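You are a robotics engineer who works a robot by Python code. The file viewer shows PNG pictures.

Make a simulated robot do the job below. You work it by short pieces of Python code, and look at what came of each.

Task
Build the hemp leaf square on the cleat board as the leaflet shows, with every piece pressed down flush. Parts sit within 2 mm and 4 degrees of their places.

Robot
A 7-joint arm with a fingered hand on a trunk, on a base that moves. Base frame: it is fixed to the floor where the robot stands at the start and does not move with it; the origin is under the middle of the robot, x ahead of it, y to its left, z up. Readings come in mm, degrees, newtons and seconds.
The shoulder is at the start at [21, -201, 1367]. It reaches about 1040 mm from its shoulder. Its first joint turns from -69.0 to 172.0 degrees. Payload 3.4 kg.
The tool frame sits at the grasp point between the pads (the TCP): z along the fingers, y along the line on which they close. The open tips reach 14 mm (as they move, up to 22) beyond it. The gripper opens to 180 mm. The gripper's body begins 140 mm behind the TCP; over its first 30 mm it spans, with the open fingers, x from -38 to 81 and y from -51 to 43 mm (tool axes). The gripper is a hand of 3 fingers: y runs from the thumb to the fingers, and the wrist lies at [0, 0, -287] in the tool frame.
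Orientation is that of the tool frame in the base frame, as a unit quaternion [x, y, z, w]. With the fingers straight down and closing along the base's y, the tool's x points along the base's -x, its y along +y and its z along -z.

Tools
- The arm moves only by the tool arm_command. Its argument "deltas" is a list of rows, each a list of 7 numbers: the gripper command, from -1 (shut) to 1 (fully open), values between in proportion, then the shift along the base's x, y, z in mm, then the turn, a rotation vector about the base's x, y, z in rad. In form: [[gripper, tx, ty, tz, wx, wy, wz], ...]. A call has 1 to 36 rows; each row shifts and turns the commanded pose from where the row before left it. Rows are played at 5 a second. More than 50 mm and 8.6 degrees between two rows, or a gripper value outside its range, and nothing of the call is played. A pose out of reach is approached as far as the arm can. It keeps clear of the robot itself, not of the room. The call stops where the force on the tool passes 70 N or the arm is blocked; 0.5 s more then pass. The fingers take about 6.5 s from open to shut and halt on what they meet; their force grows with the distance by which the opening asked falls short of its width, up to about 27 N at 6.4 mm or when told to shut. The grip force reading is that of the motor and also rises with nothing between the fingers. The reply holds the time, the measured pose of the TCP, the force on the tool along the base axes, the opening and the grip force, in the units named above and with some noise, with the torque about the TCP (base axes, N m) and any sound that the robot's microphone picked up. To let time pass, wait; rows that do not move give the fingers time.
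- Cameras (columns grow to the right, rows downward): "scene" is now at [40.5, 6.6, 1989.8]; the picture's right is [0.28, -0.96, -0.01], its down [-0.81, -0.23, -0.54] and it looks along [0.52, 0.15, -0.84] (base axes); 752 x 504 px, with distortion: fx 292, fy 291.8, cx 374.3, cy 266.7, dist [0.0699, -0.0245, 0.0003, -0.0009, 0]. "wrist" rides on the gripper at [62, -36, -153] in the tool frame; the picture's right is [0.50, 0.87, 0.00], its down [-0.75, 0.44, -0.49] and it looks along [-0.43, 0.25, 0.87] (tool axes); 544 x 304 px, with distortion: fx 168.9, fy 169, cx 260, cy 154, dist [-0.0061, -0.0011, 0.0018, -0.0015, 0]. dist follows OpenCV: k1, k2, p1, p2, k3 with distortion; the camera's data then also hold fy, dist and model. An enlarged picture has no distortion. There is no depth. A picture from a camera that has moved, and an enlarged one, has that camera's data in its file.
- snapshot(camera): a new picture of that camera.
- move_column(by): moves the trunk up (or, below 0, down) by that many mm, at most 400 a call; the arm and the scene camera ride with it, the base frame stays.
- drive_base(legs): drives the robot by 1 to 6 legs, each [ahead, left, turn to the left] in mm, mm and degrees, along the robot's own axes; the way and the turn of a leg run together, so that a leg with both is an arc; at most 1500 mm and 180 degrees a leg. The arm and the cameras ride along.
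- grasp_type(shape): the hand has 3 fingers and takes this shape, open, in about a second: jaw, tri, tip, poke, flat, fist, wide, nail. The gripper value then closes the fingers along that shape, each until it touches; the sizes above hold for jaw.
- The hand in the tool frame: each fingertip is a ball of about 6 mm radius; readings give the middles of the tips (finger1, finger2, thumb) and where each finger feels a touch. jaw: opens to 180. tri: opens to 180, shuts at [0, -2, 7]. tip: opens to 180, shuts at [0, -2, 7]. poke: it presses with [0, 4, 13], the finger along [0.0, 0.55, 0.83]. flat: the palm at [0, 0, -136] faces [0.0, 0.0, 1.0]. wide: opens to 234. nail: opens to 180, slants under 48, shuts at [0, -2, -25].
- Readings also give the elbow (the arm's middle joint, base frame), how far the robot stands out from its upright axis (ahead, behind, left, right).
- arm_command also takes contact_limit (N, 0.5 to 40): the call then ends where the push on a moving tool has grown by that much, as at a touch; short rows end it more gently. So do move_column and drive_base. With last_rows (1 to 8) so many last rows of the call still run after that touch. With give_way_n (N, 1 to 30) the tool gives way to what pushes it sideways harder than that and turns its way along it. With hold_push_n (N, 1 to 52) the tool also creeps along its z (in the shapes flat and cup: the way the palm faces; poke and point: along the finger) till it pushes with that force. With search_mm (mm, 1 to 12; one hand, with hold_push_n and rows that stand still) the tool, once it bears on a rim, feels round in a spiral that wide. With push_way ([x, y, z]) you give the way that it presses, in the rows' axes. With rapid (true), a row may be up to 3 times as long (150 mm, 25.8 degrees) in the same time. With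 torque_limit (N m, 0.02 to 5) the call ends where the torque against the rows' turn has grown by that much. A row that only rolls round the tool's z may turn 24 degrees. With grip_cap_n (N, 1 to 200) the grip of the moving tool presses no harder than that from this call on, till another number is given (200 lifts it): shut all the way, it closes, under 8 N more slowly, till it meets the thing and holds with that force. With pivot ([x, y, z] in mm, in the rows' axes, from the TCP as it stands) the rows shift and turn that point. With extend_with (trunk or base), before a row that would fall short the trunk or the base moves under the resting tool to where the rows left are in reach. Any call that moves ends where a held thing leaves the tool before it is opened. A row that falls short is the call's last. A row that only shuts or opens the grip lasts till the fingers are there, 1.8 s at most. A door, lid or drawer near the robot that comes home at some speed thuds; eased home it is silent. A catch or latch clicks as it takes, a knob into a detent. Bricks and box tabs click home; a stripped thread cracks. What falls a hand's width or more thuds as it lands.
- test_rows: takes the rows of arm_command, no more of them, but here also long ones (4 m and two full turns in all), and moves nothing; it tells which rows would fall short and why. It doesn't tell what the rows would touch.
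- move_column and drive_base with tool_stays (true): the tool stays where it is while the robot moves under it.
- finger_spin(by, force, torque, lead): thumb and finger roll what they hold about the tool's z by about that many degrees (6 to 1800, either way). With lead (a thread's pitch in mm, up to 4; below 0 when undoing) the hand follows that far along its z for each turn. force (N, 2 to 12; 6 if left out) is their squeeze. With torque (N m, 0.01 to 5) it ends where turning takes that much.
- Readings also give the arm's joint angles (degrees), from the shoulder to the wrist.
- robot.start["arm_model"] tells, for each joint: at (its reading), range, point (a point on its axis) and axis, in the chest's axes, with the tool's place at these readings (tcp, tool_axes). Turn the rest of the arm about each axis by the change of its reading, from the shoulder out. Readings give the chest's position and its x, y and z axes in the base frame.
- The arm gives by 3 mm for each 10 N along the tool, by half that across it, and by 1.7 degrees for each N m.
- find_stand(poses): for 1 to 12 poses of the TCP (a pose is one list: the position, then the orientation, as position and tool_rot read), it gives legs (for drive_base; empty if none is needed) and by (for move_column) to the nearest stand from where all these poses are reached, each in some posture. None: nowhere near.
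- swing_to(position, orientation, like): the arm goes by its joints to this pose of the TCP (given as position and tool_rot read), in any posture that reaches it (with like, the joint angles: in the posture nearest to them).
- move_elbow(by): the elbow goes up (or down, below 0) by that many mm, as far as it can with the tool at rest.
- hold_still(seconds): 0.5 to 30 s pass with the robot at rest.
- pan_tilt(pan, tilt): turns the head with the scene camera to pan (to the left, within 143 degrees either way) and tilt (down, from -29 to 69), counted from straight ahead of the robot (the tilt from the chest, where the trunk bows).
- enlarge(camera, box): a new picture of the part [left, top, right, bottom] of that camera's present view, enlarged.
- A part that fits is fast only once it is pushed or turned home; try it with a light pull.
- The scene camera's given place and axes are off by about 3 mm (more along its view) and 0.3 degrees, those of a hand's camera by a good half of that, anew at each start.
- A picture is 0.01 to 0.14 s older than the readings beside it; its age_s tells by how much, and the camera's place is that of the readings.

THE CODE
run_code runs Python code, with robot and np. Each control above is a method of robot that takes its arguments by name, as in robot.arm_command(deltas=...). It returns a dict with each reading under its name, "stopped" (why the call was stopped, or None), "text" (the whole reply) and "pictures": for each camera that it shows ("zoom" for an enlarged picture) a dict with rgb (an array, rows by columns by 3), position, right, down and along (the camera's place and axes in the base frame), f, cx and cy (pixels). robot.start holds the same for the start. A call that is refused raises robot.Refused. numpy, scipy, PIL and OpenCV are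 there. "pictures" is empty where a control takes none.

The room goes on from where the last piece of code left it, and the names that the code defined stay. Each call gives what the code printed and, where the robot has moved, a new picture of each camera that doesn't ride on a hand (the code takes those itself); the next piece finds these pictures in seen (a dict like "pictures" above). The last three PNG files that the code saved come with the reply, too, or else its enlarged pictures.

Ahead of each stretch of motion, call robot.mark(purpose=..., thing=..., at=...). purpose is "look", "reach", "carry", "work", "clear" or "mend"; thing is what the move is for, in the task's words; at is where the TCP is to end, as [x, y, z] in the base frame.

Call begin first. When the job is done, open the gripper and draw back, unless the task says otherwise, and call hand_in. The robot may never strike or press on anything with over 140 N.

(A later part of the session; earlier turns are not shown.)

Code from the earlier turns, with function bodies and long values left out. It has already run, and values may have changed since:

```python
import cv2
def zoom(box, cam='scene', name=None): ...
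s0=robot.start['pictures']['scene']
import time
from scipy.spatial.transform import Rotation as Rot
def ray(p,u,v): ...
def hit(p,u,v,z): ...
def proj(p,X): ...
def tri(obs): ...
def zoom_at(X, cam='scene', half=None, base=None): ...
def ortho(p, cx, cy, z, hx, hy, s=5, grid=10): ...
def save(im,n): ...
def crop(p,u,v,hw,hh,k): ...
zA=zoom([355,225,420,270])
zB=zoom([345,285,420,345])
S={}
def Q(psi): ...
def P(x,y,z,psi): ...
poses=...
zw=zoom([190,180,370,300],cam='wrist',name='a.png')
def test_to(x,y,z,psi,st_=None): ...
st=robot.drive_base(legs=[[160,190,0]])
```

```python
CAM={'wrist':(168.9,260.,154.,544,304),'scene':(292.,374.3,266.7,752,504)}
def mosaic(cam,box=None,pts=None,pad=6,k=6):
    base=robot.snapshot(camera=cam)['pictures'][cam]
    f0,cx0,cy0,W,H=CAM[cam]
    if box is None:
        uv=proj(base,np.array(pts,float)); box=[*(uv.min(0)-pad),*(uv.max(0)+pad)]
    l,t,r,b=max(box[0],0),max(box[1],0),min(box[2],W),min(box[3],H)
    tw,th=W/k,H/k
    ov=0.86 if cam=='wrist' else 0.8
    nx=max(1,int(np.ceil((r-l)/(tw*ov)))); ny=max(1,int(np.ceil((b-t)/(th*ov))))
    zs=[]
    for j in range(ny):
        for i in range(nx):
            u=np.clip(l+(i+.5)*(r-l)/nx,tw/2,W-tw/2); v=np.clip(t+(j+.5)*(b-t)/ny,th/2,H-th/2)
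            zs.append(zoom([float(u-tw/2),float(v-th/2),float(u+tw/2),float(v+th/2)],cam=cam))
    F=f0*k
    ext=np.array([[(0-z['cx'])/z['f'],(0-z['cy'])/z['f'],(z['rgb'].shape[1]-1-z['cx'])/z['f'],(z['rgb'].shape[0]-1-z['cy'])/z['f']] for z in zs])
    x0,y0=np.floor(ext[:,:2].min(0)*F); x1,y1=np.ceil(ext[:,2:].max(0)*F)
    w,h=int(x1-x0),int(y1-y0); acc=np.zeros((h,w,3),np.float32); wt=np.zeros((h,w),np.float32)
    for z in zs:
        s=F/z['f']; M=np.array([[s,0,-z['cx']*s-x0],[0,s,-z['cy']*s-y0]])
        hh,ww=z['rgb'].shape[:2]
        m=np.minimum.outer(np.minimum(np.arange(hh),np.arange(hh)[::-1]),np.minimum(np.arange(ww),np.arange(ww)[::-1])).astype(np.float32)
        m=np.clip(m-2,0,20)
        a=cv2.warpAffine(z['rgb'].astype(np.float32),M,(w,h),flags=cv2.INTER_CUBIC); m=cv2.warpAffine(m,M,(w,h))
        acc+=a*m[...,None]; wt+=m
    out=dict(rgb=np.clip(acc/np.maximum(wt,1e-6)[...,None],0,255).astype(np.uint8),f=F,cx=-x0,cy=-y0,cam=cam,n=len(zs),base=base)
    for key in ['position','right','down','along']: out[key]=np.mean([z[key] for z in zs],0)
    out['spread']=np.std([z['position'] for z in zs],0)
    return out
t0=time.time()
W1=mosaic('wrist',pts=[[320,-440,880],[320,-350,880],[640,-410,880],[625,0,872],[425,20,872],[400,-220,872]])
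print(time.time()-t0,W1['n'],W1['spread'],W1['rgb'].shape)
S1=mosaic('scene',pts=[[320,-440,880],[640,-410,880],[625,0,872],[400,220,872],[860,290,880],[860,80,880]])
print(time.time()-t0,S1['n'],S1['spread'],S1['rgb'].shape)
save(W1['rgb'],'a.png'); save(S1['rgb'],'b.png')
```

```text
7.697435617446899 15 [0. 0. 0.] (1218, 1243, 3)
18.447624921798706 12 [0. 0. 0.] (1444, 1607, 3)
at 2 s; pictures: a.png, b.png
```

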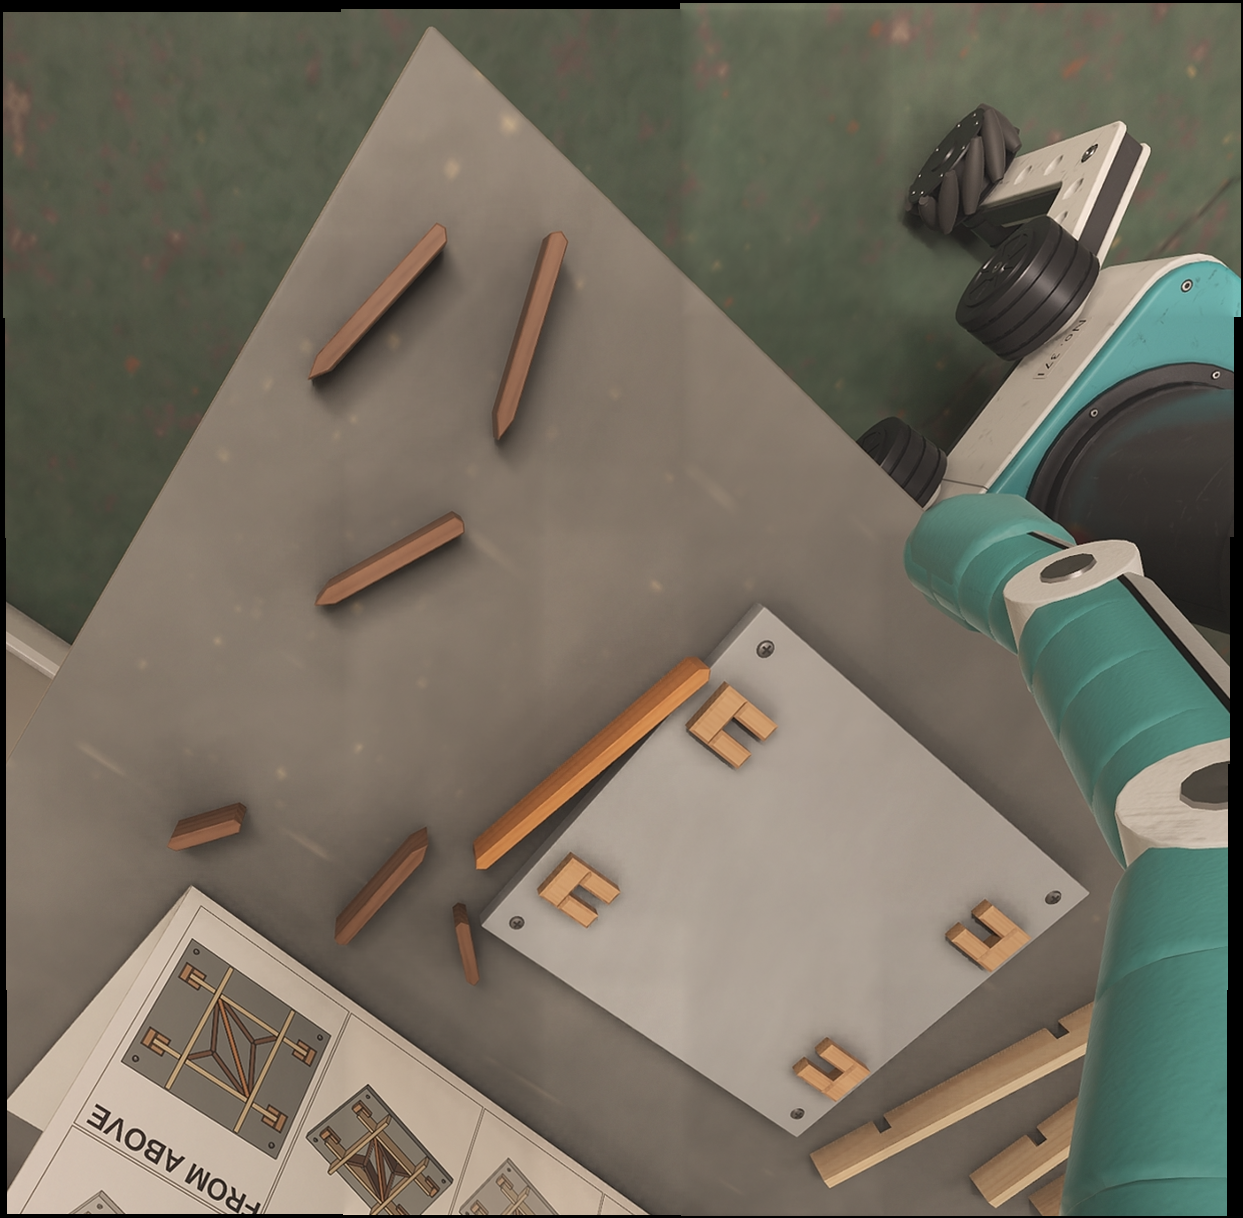

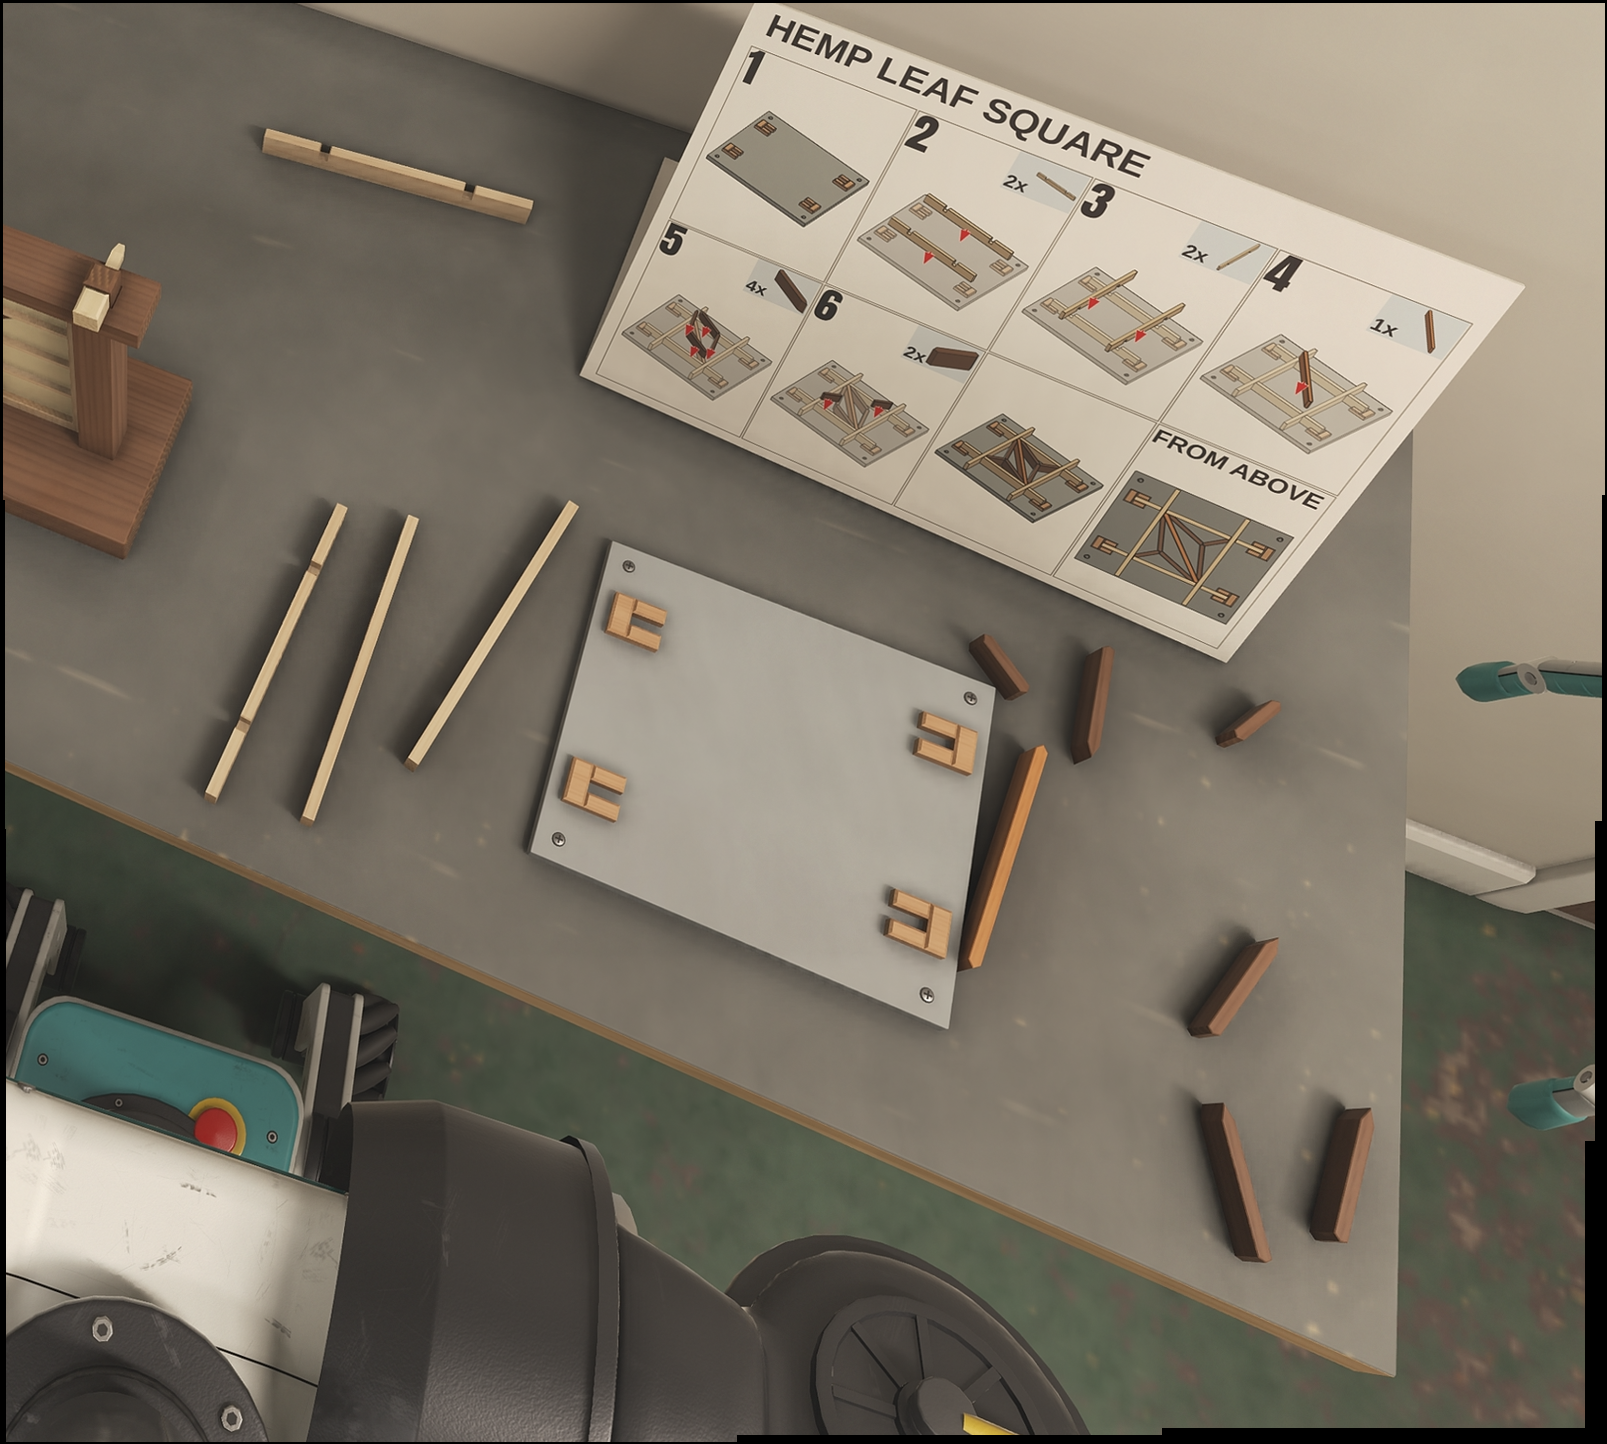

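```python
from scipy import ndimage as ndi
from scipy.optimize import least_squares
def screw(p,X,rad=4.0,s=10,it=2):
    # centre of the screw head on plane z, by radial edge search
    X=np.array(X,float); g=p['rgb'].astype(np.float32).mean(2)
    im=ortho(p,X[0],X[1],X[2],9,9,s=s,grid=0).astype(np.float32).mean(2)
    bg=np.median(im); m=im<bg*0.8; m=ndi.binary_fill_holes(ndi.binary_closing(m,iterations=4))
    lab,n=ndi.label(m); i=1+np.argmax(ndi.sum(m,lab,range(1,n+1)))
    cnt=max(cv2.findContours((lab==i).astype(np.uint8),cv2.RETR_EXTERNAL,cv2.CHAIN_APPROX_NONE)[0],key=len)
    hull=cv2.convexHull(cnt); M=cv2.moments(hull); c,r=M['m10']/M['m00'],M['m01']/M['m00']
    Y=np.array([X[0]+9-r/s,X[1]+9-c/s,X[2]])
    return proj(p,Y),np.sqrt(M['m00']/np.pi)/s
scr={'nr':((765,649),(927,995)),'fr':((516,923),(970,698)),'fl':((797,1113),(629,566)),'nl':((1053,898),(559,839))}
for n,(a,b) in scr.items():
    ua,ra=screw(W1,hit(W1,*a,872)); ub,rb=screw(S1,hit(S1,*b,872))
    X,e=tri([(W1,*ua),(S1,*ub)]); uc,rc=screw(S['bc'],X)
    print(n,X,e,ra,rb, tri([(S['bc'],*uc),(S1,*ub)]))
print('table corner',tri([(W1,431,26),(S1,1395,1362)]))
print('leaflet corner',tri([(W1,191,886),(S1,1226,662)]))
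print('diag top',tri([(W1,479,869),(S1,1043,745)]))
print('h top',tri([(W1,316,604),(S1,1278,938)]),tri([(W1,498,440),(S1,1224,1103)]))
save(np.hstack([crop(W1,600,800,150,150,3),crop(S1,960,850,150,150,3)]),'a.png')
zf=zoom([595,350,700,460],name='b.png')
```

```text
nr [ 412.59 -205.7   872.28] [0.17, 0.17] 4.03523756769435 4.046462720116693 (array([ 412.62, -205.71,  873.33]), [0.51, 0.51])
fr [ 586.01 -224.32  873.02] [0.49, 0.49] 4.034645905087466 4.043511753888 (array([ 585.63, -224.28,  873.85]), [0.5, 0.5])
fl [608.14 -13.19 873.7 ] [0.19, 0.19] 4.072339017097606 4.0379975135907005 (array([608.24, -13.43, 874.05]), [0.51, 0.51])
nl [434.91   5.37 873.  ] [0.05, 0.05] 4.047052655153742 4.052947282720874 (array([435.26,   5.13, 873.53]), [0.5, 0.5])
table corner (array([ 307.16, -448.3 ,  864.53]), [2.62, 2.62])
leaflet corner (array([ 655.65, -378.94,  866.44]), [0.94, 0.94])
diag top (array([ 565.7 , -261.93,  885.82]), [0.38, 0.38])
h top (array([ 496.04, -391.18,  882.9 ]), [0.41, 0.41]) (array([ 402.71, -358.34,  882.57]), [0.46, 0.46])
at 2 s; pictures: a.png, b.png
```

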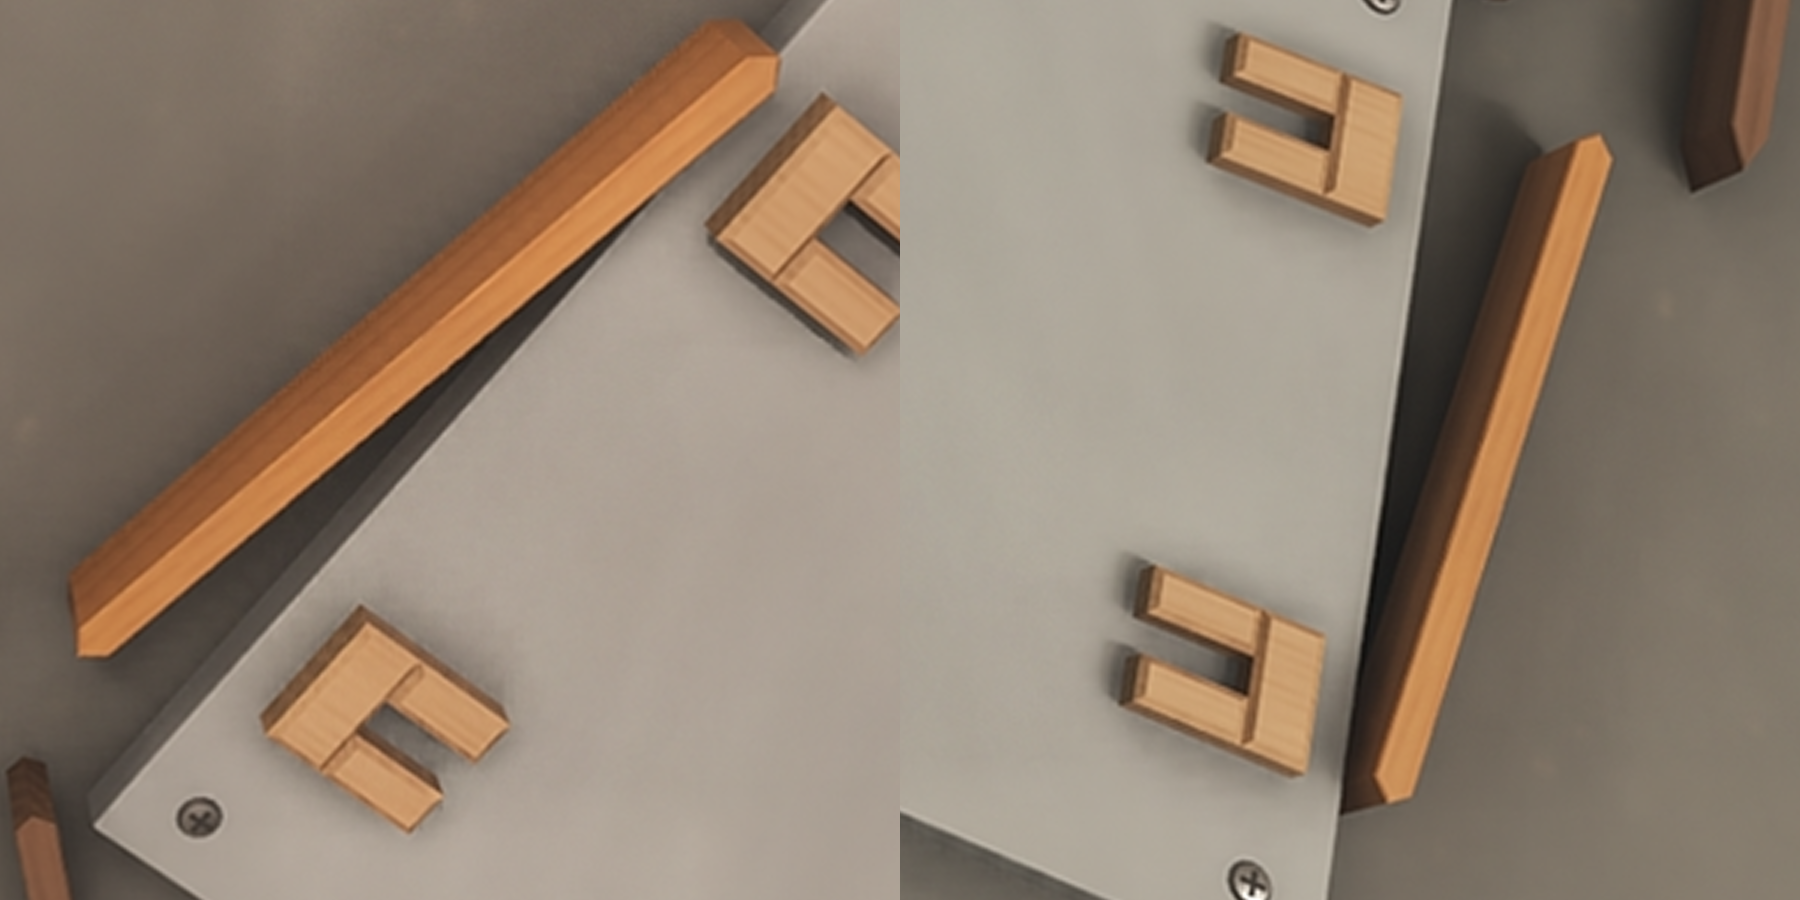

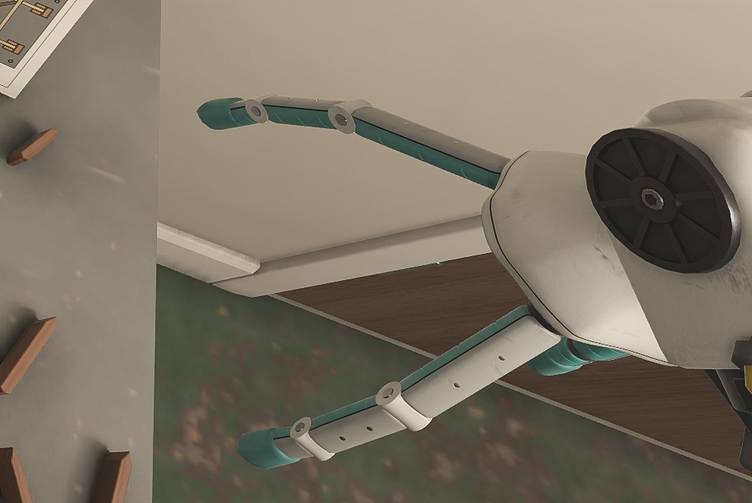

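```python
from scipy.spatial.transform import Slerp
LOG=[]
def G(w): return float(np.clip(w/90-1,-1,1))
def pose(s=None):
    s=s or st; return np.array(s['position'],float),Rot.from_quat(s['tool_rot'])
def ypr(R):
    # yaw and tilt (about base x,y) of a tool orientation
    M=(R*Rot.from_quat([0,1,0,0]).inv()).as_matrix(); psi=np.degrees(np.arctan2(M[1,0]-M[0,1],M[0,0]+M[1,1]))
    return np.array([psi,*np.degrees((R*Q(psi).inv()).as_rotvec()[:2])])
def brief(s):
    extra={k:v for k,v in s.items() if k not in robot.start and k!='pictures'}
    print('t',s['t'],'pos',s['position'],'ypr',ypr(pose(s)[1]),'F',s['force'],'T',s['wrist_torque'],'w',s['width'],'gf',s['grasp_force'],'tips',s['fingertips'],'stop',s['stopped'],extra)
def cmd(rows,**kw):
    global st
    st=robot.arm_command(deltas=[[float(x) for x in r] for r in rows],**kw); LOG.append((rows,kw,{k:v for k,v in st.items() if k!='pictures'})); brief(st); return st
def plan(p1,R1,g1,g0=None,via=None,v=40,w=7,n=None,p0=None,R0=None,dpsi=None,rot_span=(0,1),g_span=(0,0.01)):
    if p0 is None: p0,R0=pose()
    pts=np.array([p0]+list(via or [])+[p1],float)
    from scipy.special import comb
    u=np.linspace(0,1,400); m=len(pts)-1
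    C=sum(comb(m,i)*(u**i*(1-u)**(m-i))[:,None]*pts[i] for i in range(m+1))
    s=np.r_[0,np.cumsum(np.linalg.norm(np.diff(C,axis=0),axis=1))]+u*1e-6; L=s[-1]
    if dpsi is None: Rz=Rot.identity(); dps=0
    else: dps=np.radians(dpsi); Rz=Rot.from_rotvec([0,0,dps])
    rv=(R1*(Rz*R0).inv()).as_rotvec(); ang=np.degrees(np.linalg.norm(rv+[0,0,dps]))
    if n is None: n=int(np.ceil(max(L*1.5/v,ang*1.5/w/(rot_span[1]-rot_span[0]),1)))
    sm=lambda x:(lambda y:y*y*(3-2*y))(np.clip(x,0,1))
    rows=[];pp,Rp=pts[0],R0
    for i in range(1,n+1):
        a=sm(i/n); p=np.array([np.interp(a*L,s,C[:,k]) for k in range(3)])
        b=sm((i/n-rot_span[0])/(rot_span[1]-rot_span[0])); R=Rot.from_rotvec(rv*b)*Rot.from_rotvec([0,0,dps*b])*R0
        g=g1 if g0 is None else g0+(g1-g0)*np.clip((i/n-g_span[0])/(g_span[1]-g_span[0]),0,1)
        rows.append([g,*(p-pp),*(R*Rp.inv()).as_rotvec()]); pp,Rp=p,R
    return rows
for n,a,b,a1,b1 in [('B',(312,69),(122.5,403),(341.5,506),(209.5,796)),('C',(402,82),(243.5,431),(413,517),(307.5,818)),('D',(608,65),(381,364),(573.5,503.5),(412,761))]:
    a,e1=tri([(zB,*a),(S1,*a1)]);b,e2=tri([(zB,*b),(S1,*b1)]);d=a-b
    print(n,a,b,e1,e2,(a+b)/2,np.linalg.norm(d),np.degrees(np.arctan2(d[1],d[0])))
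tgt=np.array([496.5,188,925])+Q(-10.8).apply([0,3.2,0])
rows=plan(tgt,Q(-10.8),G(36),via=[[tgt[0],tgt[1]-30,1080]],n=28)
print(np.abs(np.array(rows))[:,1:].max(0),robot.test_rows(deltas=[[float(x) for x in r] for r in rows])['text'])
robot.mark(purpose='reach',thing='near frame strip with notches up',at=[497,191,887])
cmd(rows); print(tgt); print(st['text']); print(st['pictures'].keys())
```

```text
B [591.82 170.41 884.81] [398.84 207.27 886.45] [0.89, 0.89] [1.42, 1.42] [495.33 188.84 885.63] 196.4823484714297 -10.813556889920811
C [597.82 124.92 883.78] [403.61 149.41 881.63] [0.69, 0.69] [0.68, 0.68] [500.71 137.17 882.7 ] 195.76577016249263 -7.188143932490342
D [635.53  27.45 883.74] [452.07  96.6  882.41] [0.66, 0.66] [0.85, 0.85] [543.8   62.02 883.07] 196.0565238332147 -20.65204357461957
[ 1.87 32.81 16.64  0.    0.    0.01] would fall short: row 11, 12, 13, 14, 15, 16, 17, 18, 19, 20, 22, 24 (row 11: joint 2, 4 at its end (1 is at the shoulder); short by 11.0 mm and 0.0 degrees; another posture of the arm reaches the last pose; with extend_with the robot looks for a place from which the rows are in reach)
fingertips at the last pose, as now bent (base frame): [[424.0, 256.0, 920.0], [587.0, 225.0, 920.0], [479.0, 99.0, 920.0]]
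t 7.8 pos [479.5, -169.7, 1140.5] ypr [-2.98  0.12  0.23] F [0.1, 0.4, -0.2] T [-0.05, 0.0, 0.04] w 36.2 gf 0.1 tips [[21.1, 12.5, 7.3], [-20.4, 11.8, 6.9], [0.4, -24.3, 6.7]] stop None {'out of reach, approached as far as the arm can': 'row 11 (row 11: joint 2, 4 at its end (1 is at the shoulder); short by 11.0 mm and 0.0 degrees)', "joints allow a turn about the tool's z of": [220.0, -110.0]}
[497.1  191.14 925.  ]
t: 7.8
position: [479.5, -169.7, 1140.5]
tool_rot: [0.026, 1.0, 0.001, -0.002]
force: [0.1, 0.4, -0.2]
wrist_torque: [-0.05, 0.0, 0.04]
width: 36.2
grasp_force: 0.1
shape: jaw
fingertips: [[21.1, 12.5, 7.3], [-20.4, 11.8, 6.9], [0.4, -24.3, 6.7]]
joint angles: [-1.5, 147.1, -10.5, 144.4, 126.1, -41.2, -54.0]
elbow: [220.5, -220.0, 1688.5]
out of reach, approached as far as the arm can: row 11 (row 11: joint 2, 4 at its end (1 is at the shoulder); short by 11.0 mm and 0.0 degrees)
joints allow a turn about the tool's z of: [220.0, -110.0]
trunk travel left (down, up): [-473.0, 69.0]
robot x, y, heading: [152.8, 197.5, 0.2]
stands out: [388.0, 288.0, 269.0, 504.0]
chest position: [159.5, 186.2, 1367.1]
chest axes: [[1.0, 0.0061, -0.0037], [-0.0061, 1.0, 0.0048], [0.0037, -0.0047, 1.0]]
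head pan, tilt: [16.0, 57.4]
dict_keys([])
at 8 s; pictures: scene
```

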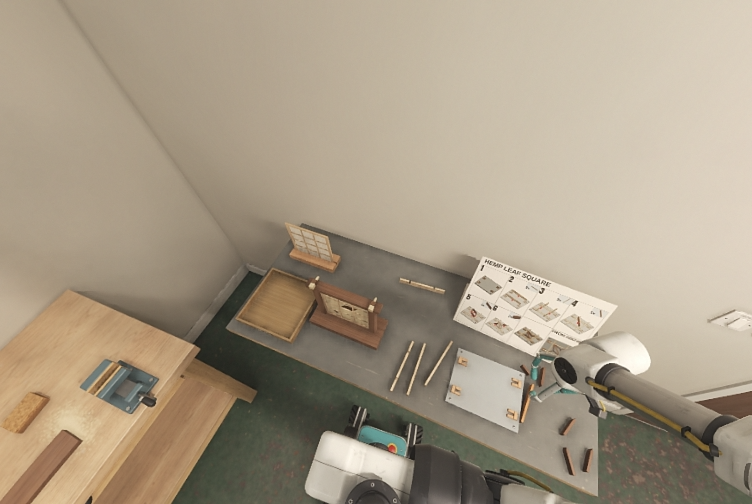

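```python
W2=mosaic('wrist',pts=[[625,0,872],[425,20,872],[400,-220,872],[600,-240,872],[640,-300,880],list(st['position'])]); W2['st']=st
save(W2['rgb'],'a.png')
AM=robot.start['arm_model']; q_at=np.array(AM['at']); q_rng=np.array(AM['range'])
def fk(q):
    R=np.eye(3);t=np.zeros(3);el=None
    for i in range(7):
        a=np.array(AM['axis'][i]);a/=np.linalg.norm(a);p=np.array(AM['point'][i])
        if i==3: el=R@p+t
        Ri=Rot.from_rotvec(a*np.radians(q[i]-q_at[i])).as_matrix()
        t=R@(p-Ri@p)+t; R=R@Ri
    return R@np.array(AM['tcp'])+t, R@np.array(AM['tool_axes']).T, el
p,R,el=fk(st['joint angles']); C=np.array(st['chest axes']).T; print(C@p+st['chest position'],st['position'],C@el+st['chest position'])
def ik(p,R,chest,head=0,q0=None):
    Rh=Rot.from_euler('z',head,degrees=True)
    pl=Rh.inv().apply(np.array(p)-chest); Rl=Rh.inv()*R
    mid=q_rng.mean(1); half=(q_rng[:,1]-q_rng[:,0])/2
    def f(q):
        a,b,_=fk(q); m=half-np.abs(q-mid)
        return np.r_[a-pl,300*(Rot.from_matrix(b)*Rl.inv()).as_rotvec(),3*np.exp(-m/12)]
    s=least_squares(f,q0 if q0 is not None else [40,120,-50,120,100,-70,-30.],bounds=(q_rng[:,0],q_rng[:,1]),max_nfev=60)
    return s.x,np.linalg.norm(s.fun[:6]),(half-np.abs(s.x-mid)).min(),Rh.apply(fk(s.x)[2])+chest
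T={'B':([496,188,960],-11),'bn':([460,-105,960],-96),'bc':([510,-110,900],-6),'h3':([370,-366,950],15),'k2':([617,-386,885],-40)}
for ch,hd in [([20,186,1367],0),([0,220,1367],0),([-30,186,1367],0),([20,140,1367],0)]:
    print(ch,hd)
    for n,(p,psi) in T.items(): print('  ',n,*ik(p,Q(psi),np.array(ch),hd))
print(ik([847,185,885],Q(-91),np.array([159,186,1367.])))
```

```text
[ 477.28 -164.23 1143.26] [479.5, -169.7, 1140.5] [ 221.83 -219.15 1687.03]
[20, 186, 1367] 0
   B [  84.82   27.39 -103.33  114.82   79.06  -77.43   10.14] 0.010130448423575012 29.182228555036076 [ 392.9  -155.78 1330.46]
   bn [ 67.1   68.85 -85.03 126.84  73.72 -81.6   64.78] 0.01793162585162469 17.160671186280823 [ 195.52 -353.96 1308.03]
   bc [ 57.09  60.97 -78.47 113.46  68.81 -80.06 -31.33] 0.014586465907718617 30.540625071420266 [ 222.41 -328.13 1259.95]
   h3 [ 28.93  97.92 -56.18 116.02  84.62 -62.64 -83.28] 0.002496593250300003 27.98214391387991 [  41.75 -390.85 1403.12]
   k2 [ 55.34  50.4  -57.04  54.79  70.13 -81.78 -50.48] 0.015707178073695885 33.220792252749376 [ 267.82 -286.44 1233.8 ]
[0, 220, 1367] 0
   B [ 82.07  31.55 -99.78 113.45  78.18 -79.69   4.51] 0.005060823190595061 30.550914191262805 [ 359.44 -146.94 1317.24]
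   bn [ 68.5   69.93 -85.37 121.71  75.71 -80.42  58.62] 0.014299617213361494 22.294305936124886 [ 170.79 -323.06 1314.13]
   bc [ 49.35  59.83 -66.64 107.85  67.95 -83.72 -38.95] 0.006015610476415679 31.278357379529126 [ 193.41 -290.96 1238.04]
   h3 [ 12.61  96.29 -38.85 108.15  88.16 -63.2  -89.32] 0.0005647426358255529 35.85261471956822 [  38.52 -356.76 1398.31]
   k2 [ 70.21  41.45 -82.95  27.53  89.   -74.2  -64.74] 0.042467742535500064 25.531737993837694 [ 311.61 -203.74 1269.42]
[-30, 186, 1367] 0
   B [  83.69   25.01 -100.74  105.16   80.91  -78.3     2.58] 0.023032697882945073 36.6978601092534 [ 348.19 -140.65 1324.19]
   bn [ 74.67  63.48 -91.25 117.77  77.07 -79.77  61.48] 0.018886711915921155 26.225625694443565 [ 182.23 -336.57 1317.35]
   bc [ 59.76  55.18 -78.01 103.55  70.63 -81.06 -35.97] 0.019004164201370057 33.94026295611428 [ 204.53 -304.94 1252.94]
   h3 [ 41.68  89.32 -61.93 108.81  83.08 -70.97 -84.55] 0.000648283959543309 35.190270849287785 [  22.17 -390.77 1356.71]
   k2 [ 71.81  34.72 -84.8   20.49  89.94 -73.88 -64.94] 3.68520094894997 18.487106731326193 [ 307.71 -199.81 1268.6 ]
[20, 140, 1367] 0
   B [  85.56   20.7  -103.83  110.83   80.47  -76.82   12.71] 0.014152325063295128 33.169883146490136 [ 408.25 -159.34 1333.35]
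   bn [ 72.06  63.85 -90.87 128.29  73.34 -81.4   71.71] 0.021551334423663547 15.707004335060475 [ 227.66 -383.88 1309.43]
   bc [ 63.06  57.13 -86.07 114.97  68.9  -79.05 -24.7 ] 0.016849779026178235 29.032469451710426 [ 250.2  -358.73 1266.05]
   h3 [ 36.19  96.27 -62.42 122.23  80.3  -65.21 -75.61] 0.005164320768893048 21.767637074083254 [  42.86 -437.72 1391.09]
   k2 [ 52.56  51.68 -56.47  64.97  69.17 -82.97 -42.14] 0.005071518583346427 32.0329109048985 [ 255.99 -338.45 1227.04]
(array([-66.  , 147.  ,  39.1 , 111.77,  87.33, -32.07,  75.84]), np.float64(196.88366710060959), np.float64(2.4158453015843406e-13), array([ 492.88, -198.19, 1483.21]))
at 8 s; pictures: a.png
```

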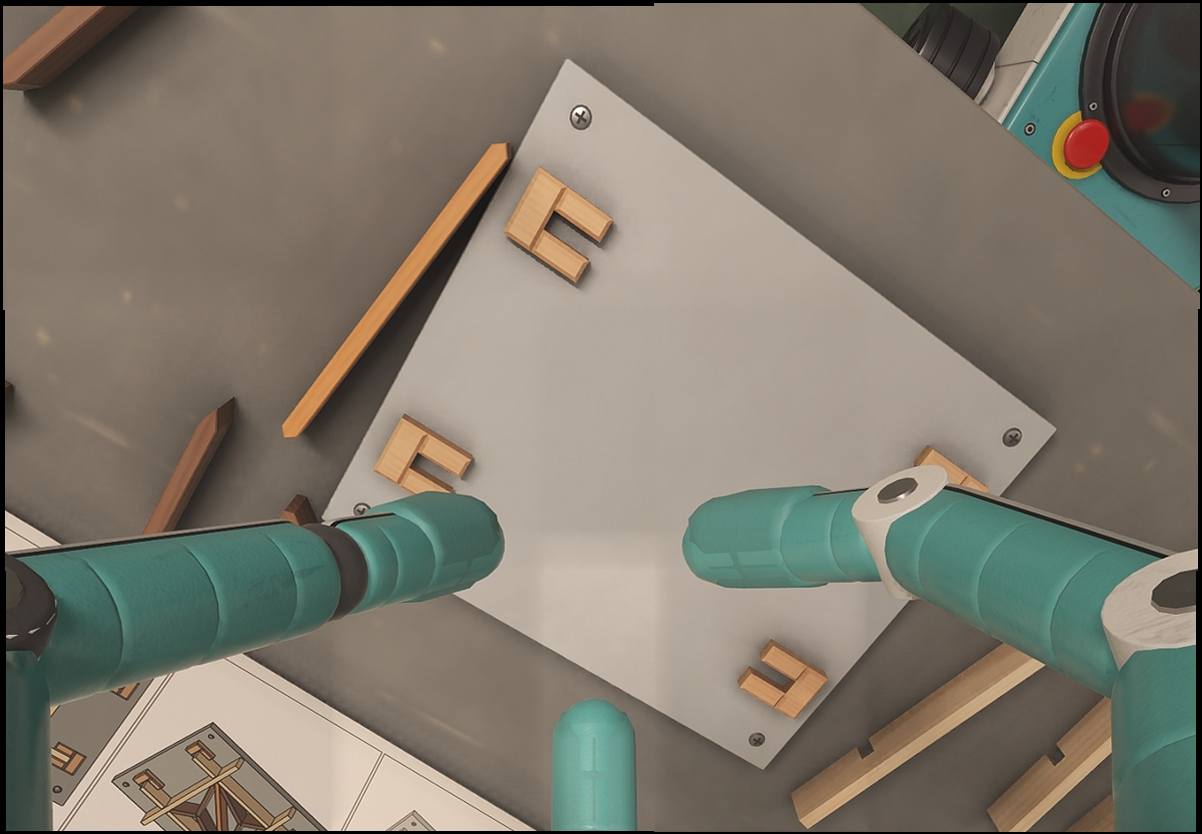

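```python
a,e1=tri([(zA,145,180.5),(S1,265,134.5)]);b,e2=tri([(zA,593.5,291.5),(S1,532.5,207)]);d=a-b
print(a,b,e1,e2)
a=hit(S1,265,134.5,884);b=hit(S1,532.5,207,884);d=a-b
print((a+b)/2,np.linalg.norm(d),np.degrees(np.arctan2(d[1],d[0])))
def ok(rows):
    t=robot.test_rows(deltas=[[float(x) for x in r] for r in rows])['text']
    good=t.startswith('every row')
    if not good: print(t)
    return good
cA=(a+b)/2; psiA=np.degrees(np.arctan2(d[1],d[0]))-180
tgt=np.array([cA[0],cA[1],915])+Q(psiA).apply([0,3.2,0])
rows=plan(tgt,Q(psiA),G(36),via=[[tgt[0]-10,tgt[1]-10,1090]],n=24)
print(tgt,ok(rows))
```

```text
[844.35 282.75 890.37] [838.92  87.34 891.12] [1.2, 1.2] [1.15, 1.15]
[844.47 185.6  884.  ] 196.66088367945076 88.54612592454129
would fall short: row 14, 15, 16, 17, 18, 19, 20, 21, 22, 23 (row 14: joint 1, 2 at its end (1 is at the shoulder); short by 23.0 mm and 3.0 degrees; another posture of the arm reaches the last pose; with extend_with the robot looks for a place from which the rows are in reach)
fingertips at the last pose, as now bent (base frame): [[859.0, 208.0, 907.0], [858.0, 166.0, 907.0], [822.0, 188.0, 907.0]]
[847.67 185.52 915.  ] False
at 8 s; pictures: scene
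```

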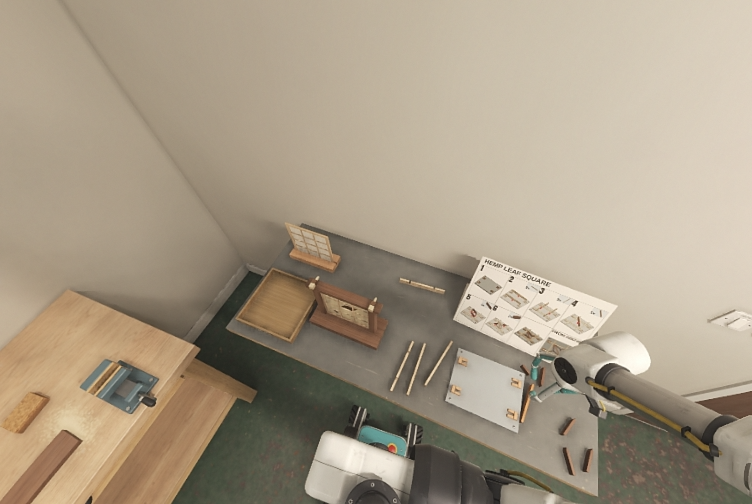

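```python
ch=np.array(st['chest position']); qn=np.array(st['joint angles'])
print('leaflet top', tri([(s0,433,212),(S1['base'],481,255.5)]), tri([(s0,547,251),(S1['base'],617,305)]))
for P1 in [[800,150,1020],[847,185,960],[847,185,885]]:
    q1,e,m,el=ik(P1,Q(psiA),ch,q0=[80,10,-90,45,85,-75,20.]); print(P1,q1,e,m,el)
    if P1[2]>900:
      for a in np.linspace(0,1,11):
        p,R,el=fk(qn+(q1-qn)*a); print('   ',p+ch,R[:,2],el+ch)
```

```text
leaflet top (array([ 875.48,   12.81, 1133.08]), [0.99, 0.99]) (array([ 807.2 , -409.18, 1121.09]), [0.2, 0.2])
[800, 150, 1020] [  94.04   20.04 -105.28   83.11   95.77  -76.4    63.32] 0.00034114039093099377 38.59710759540698 [ 550.22 -108.72 1387.56]
    [ 475.95 -167.2  1146.13] [-0.   -0.01 -1.  ] [ 218.18 -217.99 1689.19]
    [ 507.03 -201.33 1148.15] [ 0.11  0.12 -0.99] [ 171.55 -287.04 1633.63]
    [ 531.35 -221.87 1128.35] [ 0.19  0.25 -0.95] [ 147.92 -340.59 1559.26]
    [ 557.72 -218.69 1091.65] [ 0.22  0.37 -0.9 ] [ 152.21 -375.82 1476.97]
    [ 589.92 -187.85 1048.59] [ 0.2   0.48 -0.85] [ 184.68 -390.99 1398.64]
    [ 626.12 -132.62 1009.98] [ 0.14  0.56 -0.82] [ 240.98 -385.6  1335.19]
    [661.75 -62.37 982.71] [ 0.05  0.59 -0.81] [ 313.   -360.35 1294.86]
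    [693.87  10.32 968.9 ] [-0.05  0.55 -0.84] [ 390.28 -317.   1282.  ]
    [724.07  73.63 968.53] [-0.11  0.43 -0.9 ] [ 461.76 -258.27 1296.56]
    [757.78 120.29 983.44] [-0.1   0.24 -0.97] [ 517.51 -187.56 1334.28]
    [ 800.  150. 1020.] [-0.  0. -1.] [ 550.22 -108.72 1387.56]
[847, 185, 960] [  84.62    8.74 -100.93   61.69   91.11  -76.88   54.76] 0.0013843200279259225 31.736767790793344 [ 561.33  -33.63 1327.2 ]
    [ 475.95 -167.2  1146.13] [-0.   -0.01 -1.  ] [ 218.18 -217.99 1689.19]
    [ 520.99 -209.55 1148.56] [ 0.13  0.12 -0.98] [ 176.63 -292.01 1628.34]
    [ 553.44 -242.78 1124.31] [ 0.22  0.25 -0.94] [ 157.88 -347.64 1547.75]
    [ 584.02 -250.9  1076.1 ] [ 0.25  0.36 -0.9 ] [ 166.75 -381.4  1458.74]
    [ 618.9  -225.63 1016.21] [ 0.23  0.46 -0.86] [ 203.26 -391.36 1373.61]
    [ 657.72 -168.66  959.39] [ 0.16  0.54 -0.83] [ 262.71 -377.19 1303.62]
    [696.35 -90.42 916.68] [ 0.06  0.57 -0.82] [ 336.56 -340.17 1257.19]
    [731.81  -5.79 893.2 ] [-0.05  0.53 -0.85] [ 413.94 -283.   1238.67]
    [765.66  71.68 890.49] [-0.12  0.41 -0.9 ] [ 483.45 -209.59 1247.82]
    [802.97 134.78 910.84] [-0.11  0.23 -0.97] [ 535.   -124.71 1280.01]
    [847. 185. 960.] [ 0.  0. -1.] [ 561.33  -33.63 1327.2 ]
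[847, 185, 885] [ 75.71   5.58 -97.13  53.69  83.57 -74.59  51.27] 0.002534357064528978 28.583367851920002 [ 551.66  -12.43 1270.07]
at 8 s; pictures: none, as the robot has not moved
```

```python
uu,vv=np.meshgrid(np.linspace(0,1,30),np.linspace(0,1,30))
Lf=((1-vv)[...,None]*(np.array([731,33,866])+uu[...,None]*np.array([-75,-412,0]))+vv[...,None]*(np.array([875,13,1133])+uu[...,None]*np.array([-68,-422,0]))).reshape(-1,3)
def ik_fix(p,R,chest,q0,j=0):
    pl=np.array(p)-chest
    def f(q):
        a,b,_=fk(q); return np.r_[a-pl,300*(Rot.from_matrix(b)*R.inv()).as_rotvec(),q[j]-q0[j]]
    s=least_squares(f,q0); return s.x,np.linalg.norm(s.fun)
for P1 in [[800,185,1000],[820,185,990],[840,185,970]]:
  for q3 in [-105,-120,-135]:
    q1,e=ik_fix(P1,Q(psiA),ch,np.array([100,15,q3,75,95,-76,60.]),j=2)
    path=np.array([fk(qn+(q1-qn)*a)[0]+ch for a in np.linspace(0,1,41)])
    print(P1,q1,round(e,2),'zmin',path[:,2].min().round(),'leaf',min(np.linalg.norm(Lf-p,axis=1).min() for p in path).round(),'elbow',fk(q1)[2]+ch)
```

```text
[800, 185, 1000] [  91.69   15.52 -105.     79.68   94.51  -75.69   64.82] 0.0 zmin 948.0 leaf 65.0 elbow [ 557.59  -79.1  1372.52]
[800, 185, 1000] [ 101.08   11.29 -120.     79.13  107.58  -65.22   62.5 ] 0.0 zmin 947.0 leaf 95.0 elbow [ 557.15  -53.78 1427.26]
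[800, 185, 1000] [ 109.23    3.79 -135.     77.52  124.36  -55.27   56.19] 0.0 zmin 938.0 leaf 128.0 elbow [ 549.78   -8.15 1474.7 ]
[820, 185, 990] [  90.31   12.94 -105.     73.13   94.95  -75.53   60.96] 0.0 zmin 930.0 leaf 43.0 elbow [ 560.46  -62.01 1363.3 ]
[820, 185, 990] [  98.94    8.96 -120.     72.48  108.66  -65.83   58.59] 0.0 zmin 925.0 leaf 74.0 elbow [ 560.67  -38.22 1413.24]
[820, 185, 990] [ 106.27    2.02 -135.     70.71  125.64  -56.94   52.51] 0.0 zmin 914.0 leaf 108.0 elbow [ 554.66    3.61 1455.27]
[840, 185, 970] [  87.88    9.66 -105.     65.07   94.9   -74.93   56.47] 0.0 zmin 901.0 leaf 17.0 elbow [ 562.44  -40.18 1346.88]
[840, 185, 970] [  95.57    6.01 -120.     64.33  109.28  -66.23   54.19] 0.0 zmin 892.0 leaf 48.0 elbow [ 563.76  -18.58 1390.67]
[840, 185, 970] [ 101.91   -0.22 -135.     62.4   126.4   -58.56   48.56] 0.0 zmin 877.0 leaf 85.0 elbow [ 559.5    18.45 1426.21]
at 8 s; pictures: none, as the robot has not moved
```

```python
P1=[785,185,1015]
q1,e=ik_fix(P1,Q(psiA),ch,np.array([100,15,-118,75,95,-76,60.]),j=2)
path=np.array([fk(qn+(q1-qn)*a)[0]+ch for a in np.linspace(0,1,41)])
print(q1,path[:,2].min(),min(np.linalg.norm(Lf-p,axis=1).min() for p in path))
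robot.mark(purpose='reach',thing='far frame strip with notches up',at=[848,186,887])
st=robot.swing_to(position=P1,orientation=[float(x) for x in Q(psiA).as_quat()],like=[float(x) for x in q1]); print(st['text'])
rows=plan(tgt,Q(psiA),G(36),via=[[tgt[0],tgt[1],970]],n=7)
if st['stopped'] is None and ok(rows):
    cmd(rows); print(tgt,st['joint angles'])
```

```text
[ 102.15   13.66 -118.     83.97  105.78  -66.66   65.56] 967.9255431605535 107.82366970503467
t: 13.4
position: [785.5, 186.2, 1015.7]
tool_rot: [0.717, 0.697, 0.0, -0.004]
force: [0.6, -0.7, 0.3]
wrist_torque: [0.04, -0.02, -0.01]
width: 36.2
grasp_force: 0.0
shape: jaw
fingertips: [[21.1, 12.5, 7.3], [-20.4, 11.8, 6.9], [0.4, -24.3, 6.7]]
joint angles: [102.5, 14.4, -117.4, 85.2, 105.2, -67.3, 66.7]
elbow: [552.1, -72.3, 1430.3]
trunk travel left (down, up): [-473.0, 69.0]
robot x, y, heading: [152.7, 197.5, 0.2]
stands out: [677.0, 286.0, 270.0, 353.0]
chest position: [163.6, 190.6, 1366.5]
chest axes: [[1.0, 0.0061, -0.0061], [-0.0061, 1.0, 0.0026], [0.0062, -0.0025, 1.0]]
head pan, tilt: [16.0, 57.4]
t 15.9 pos [847.7, 183.9, 913.6] ypr [-91.46  -0.    -0.16] F [-0.2, -0.1, 0.8] T [-0.04, 0.0, 0.05] w 36.2 gf 0.0 tips [[21.1, 12.5, 7.3], [-20.4, 11.8, 6.9], [0.4, -24.3, 6.7]] stop None {"joints allow a turn about the tool's z of": [120.0, -220.0]}
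[847.67 185.52 915.  ] [88.9, 5.5, -117.6, 60.2, 103.0, -65.4, 54.2]
at 16 s; pictures: scene
```

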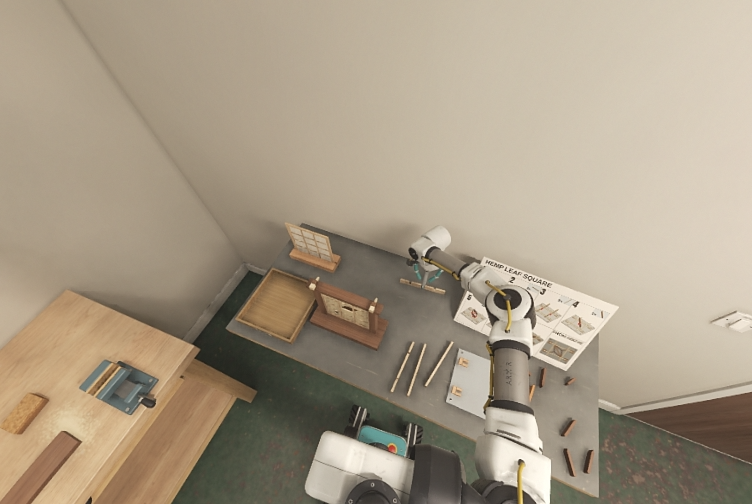

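```python
def wm(pts,**kw):
    m=mosaic('wrist',pts=pts,**kw); m['st']={k:v for k,v in st.items() if k!='pictures'}; return m
def sm_(pts,**kw):
    m=mosaic('scene',pts=pts,**kw); m['st']={k:v for k,v in st.items() if k!='pictures'}; return m
W3=wm([[848,290,885],[848,290,860],[842,80,885],[842,80,860],[880,185,900],[810,185,900]])
S3=sm_([[848,290,885],[842,80,860],[847,185,980]])
save(W3['rgb'],'a.png'); save(S3['rgb'],'b.png'); save(W3['base']['rgb'],'c.png')
for w in [W2,W3]:
    p,R=pose(w['st']); print(R.inv().apply(w['position']-p),R.inv().apply(w['right'])*100,R.inv().apply(w['along'])*100)
```

```text
[  62.44  -35.77 -154.52] [49.84 86.69 -0.23] [-42.58  24.71  87.04]
[  63.29  -36.19 -153.4 ] [49.95 86.64  0.03] [-42.67  24.57  87.04]
at 16 s; pictures: a.png, b.png, c.png
```

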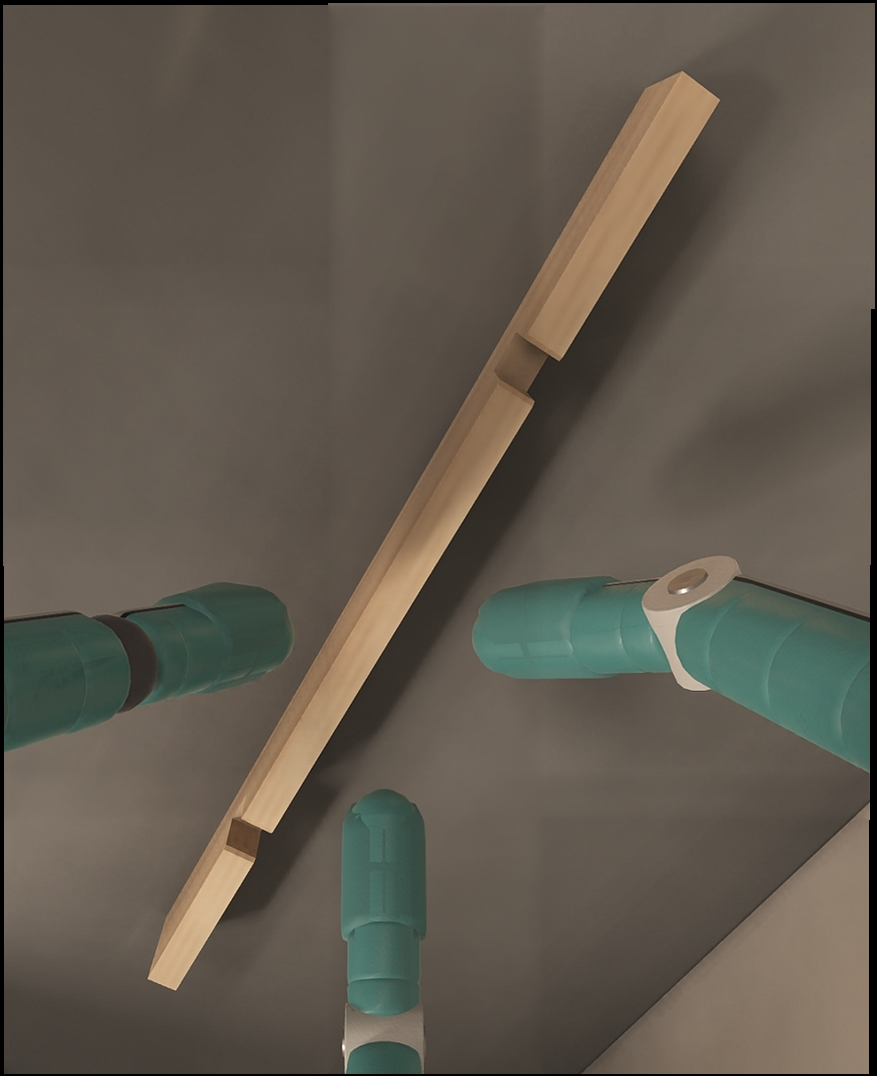

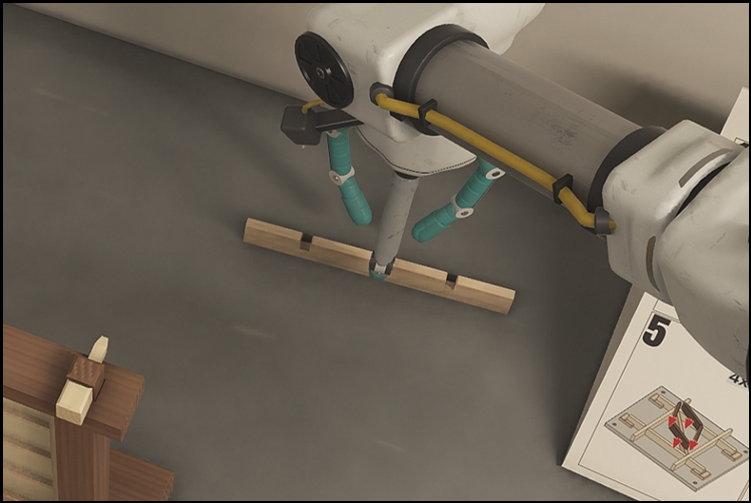

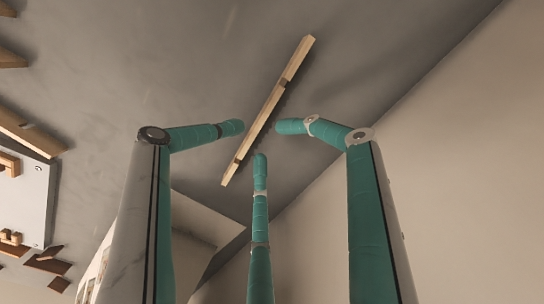

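```python
W3b=mosaic('wrist',box=[0,20,75,290]); W3b['st']=W3['st']
save(np.hstack([crop(W3,525,370,60,60,5),crop(W3,680,100,50,60,5),crop(W3,240,840,40,60,5)]),'a.png')
save(cv2.resize(W3b['rgb'],None,fx=.6,fy=.6),'b.png')
```

```text
at 16 s; pictures: a.png, b.png
```

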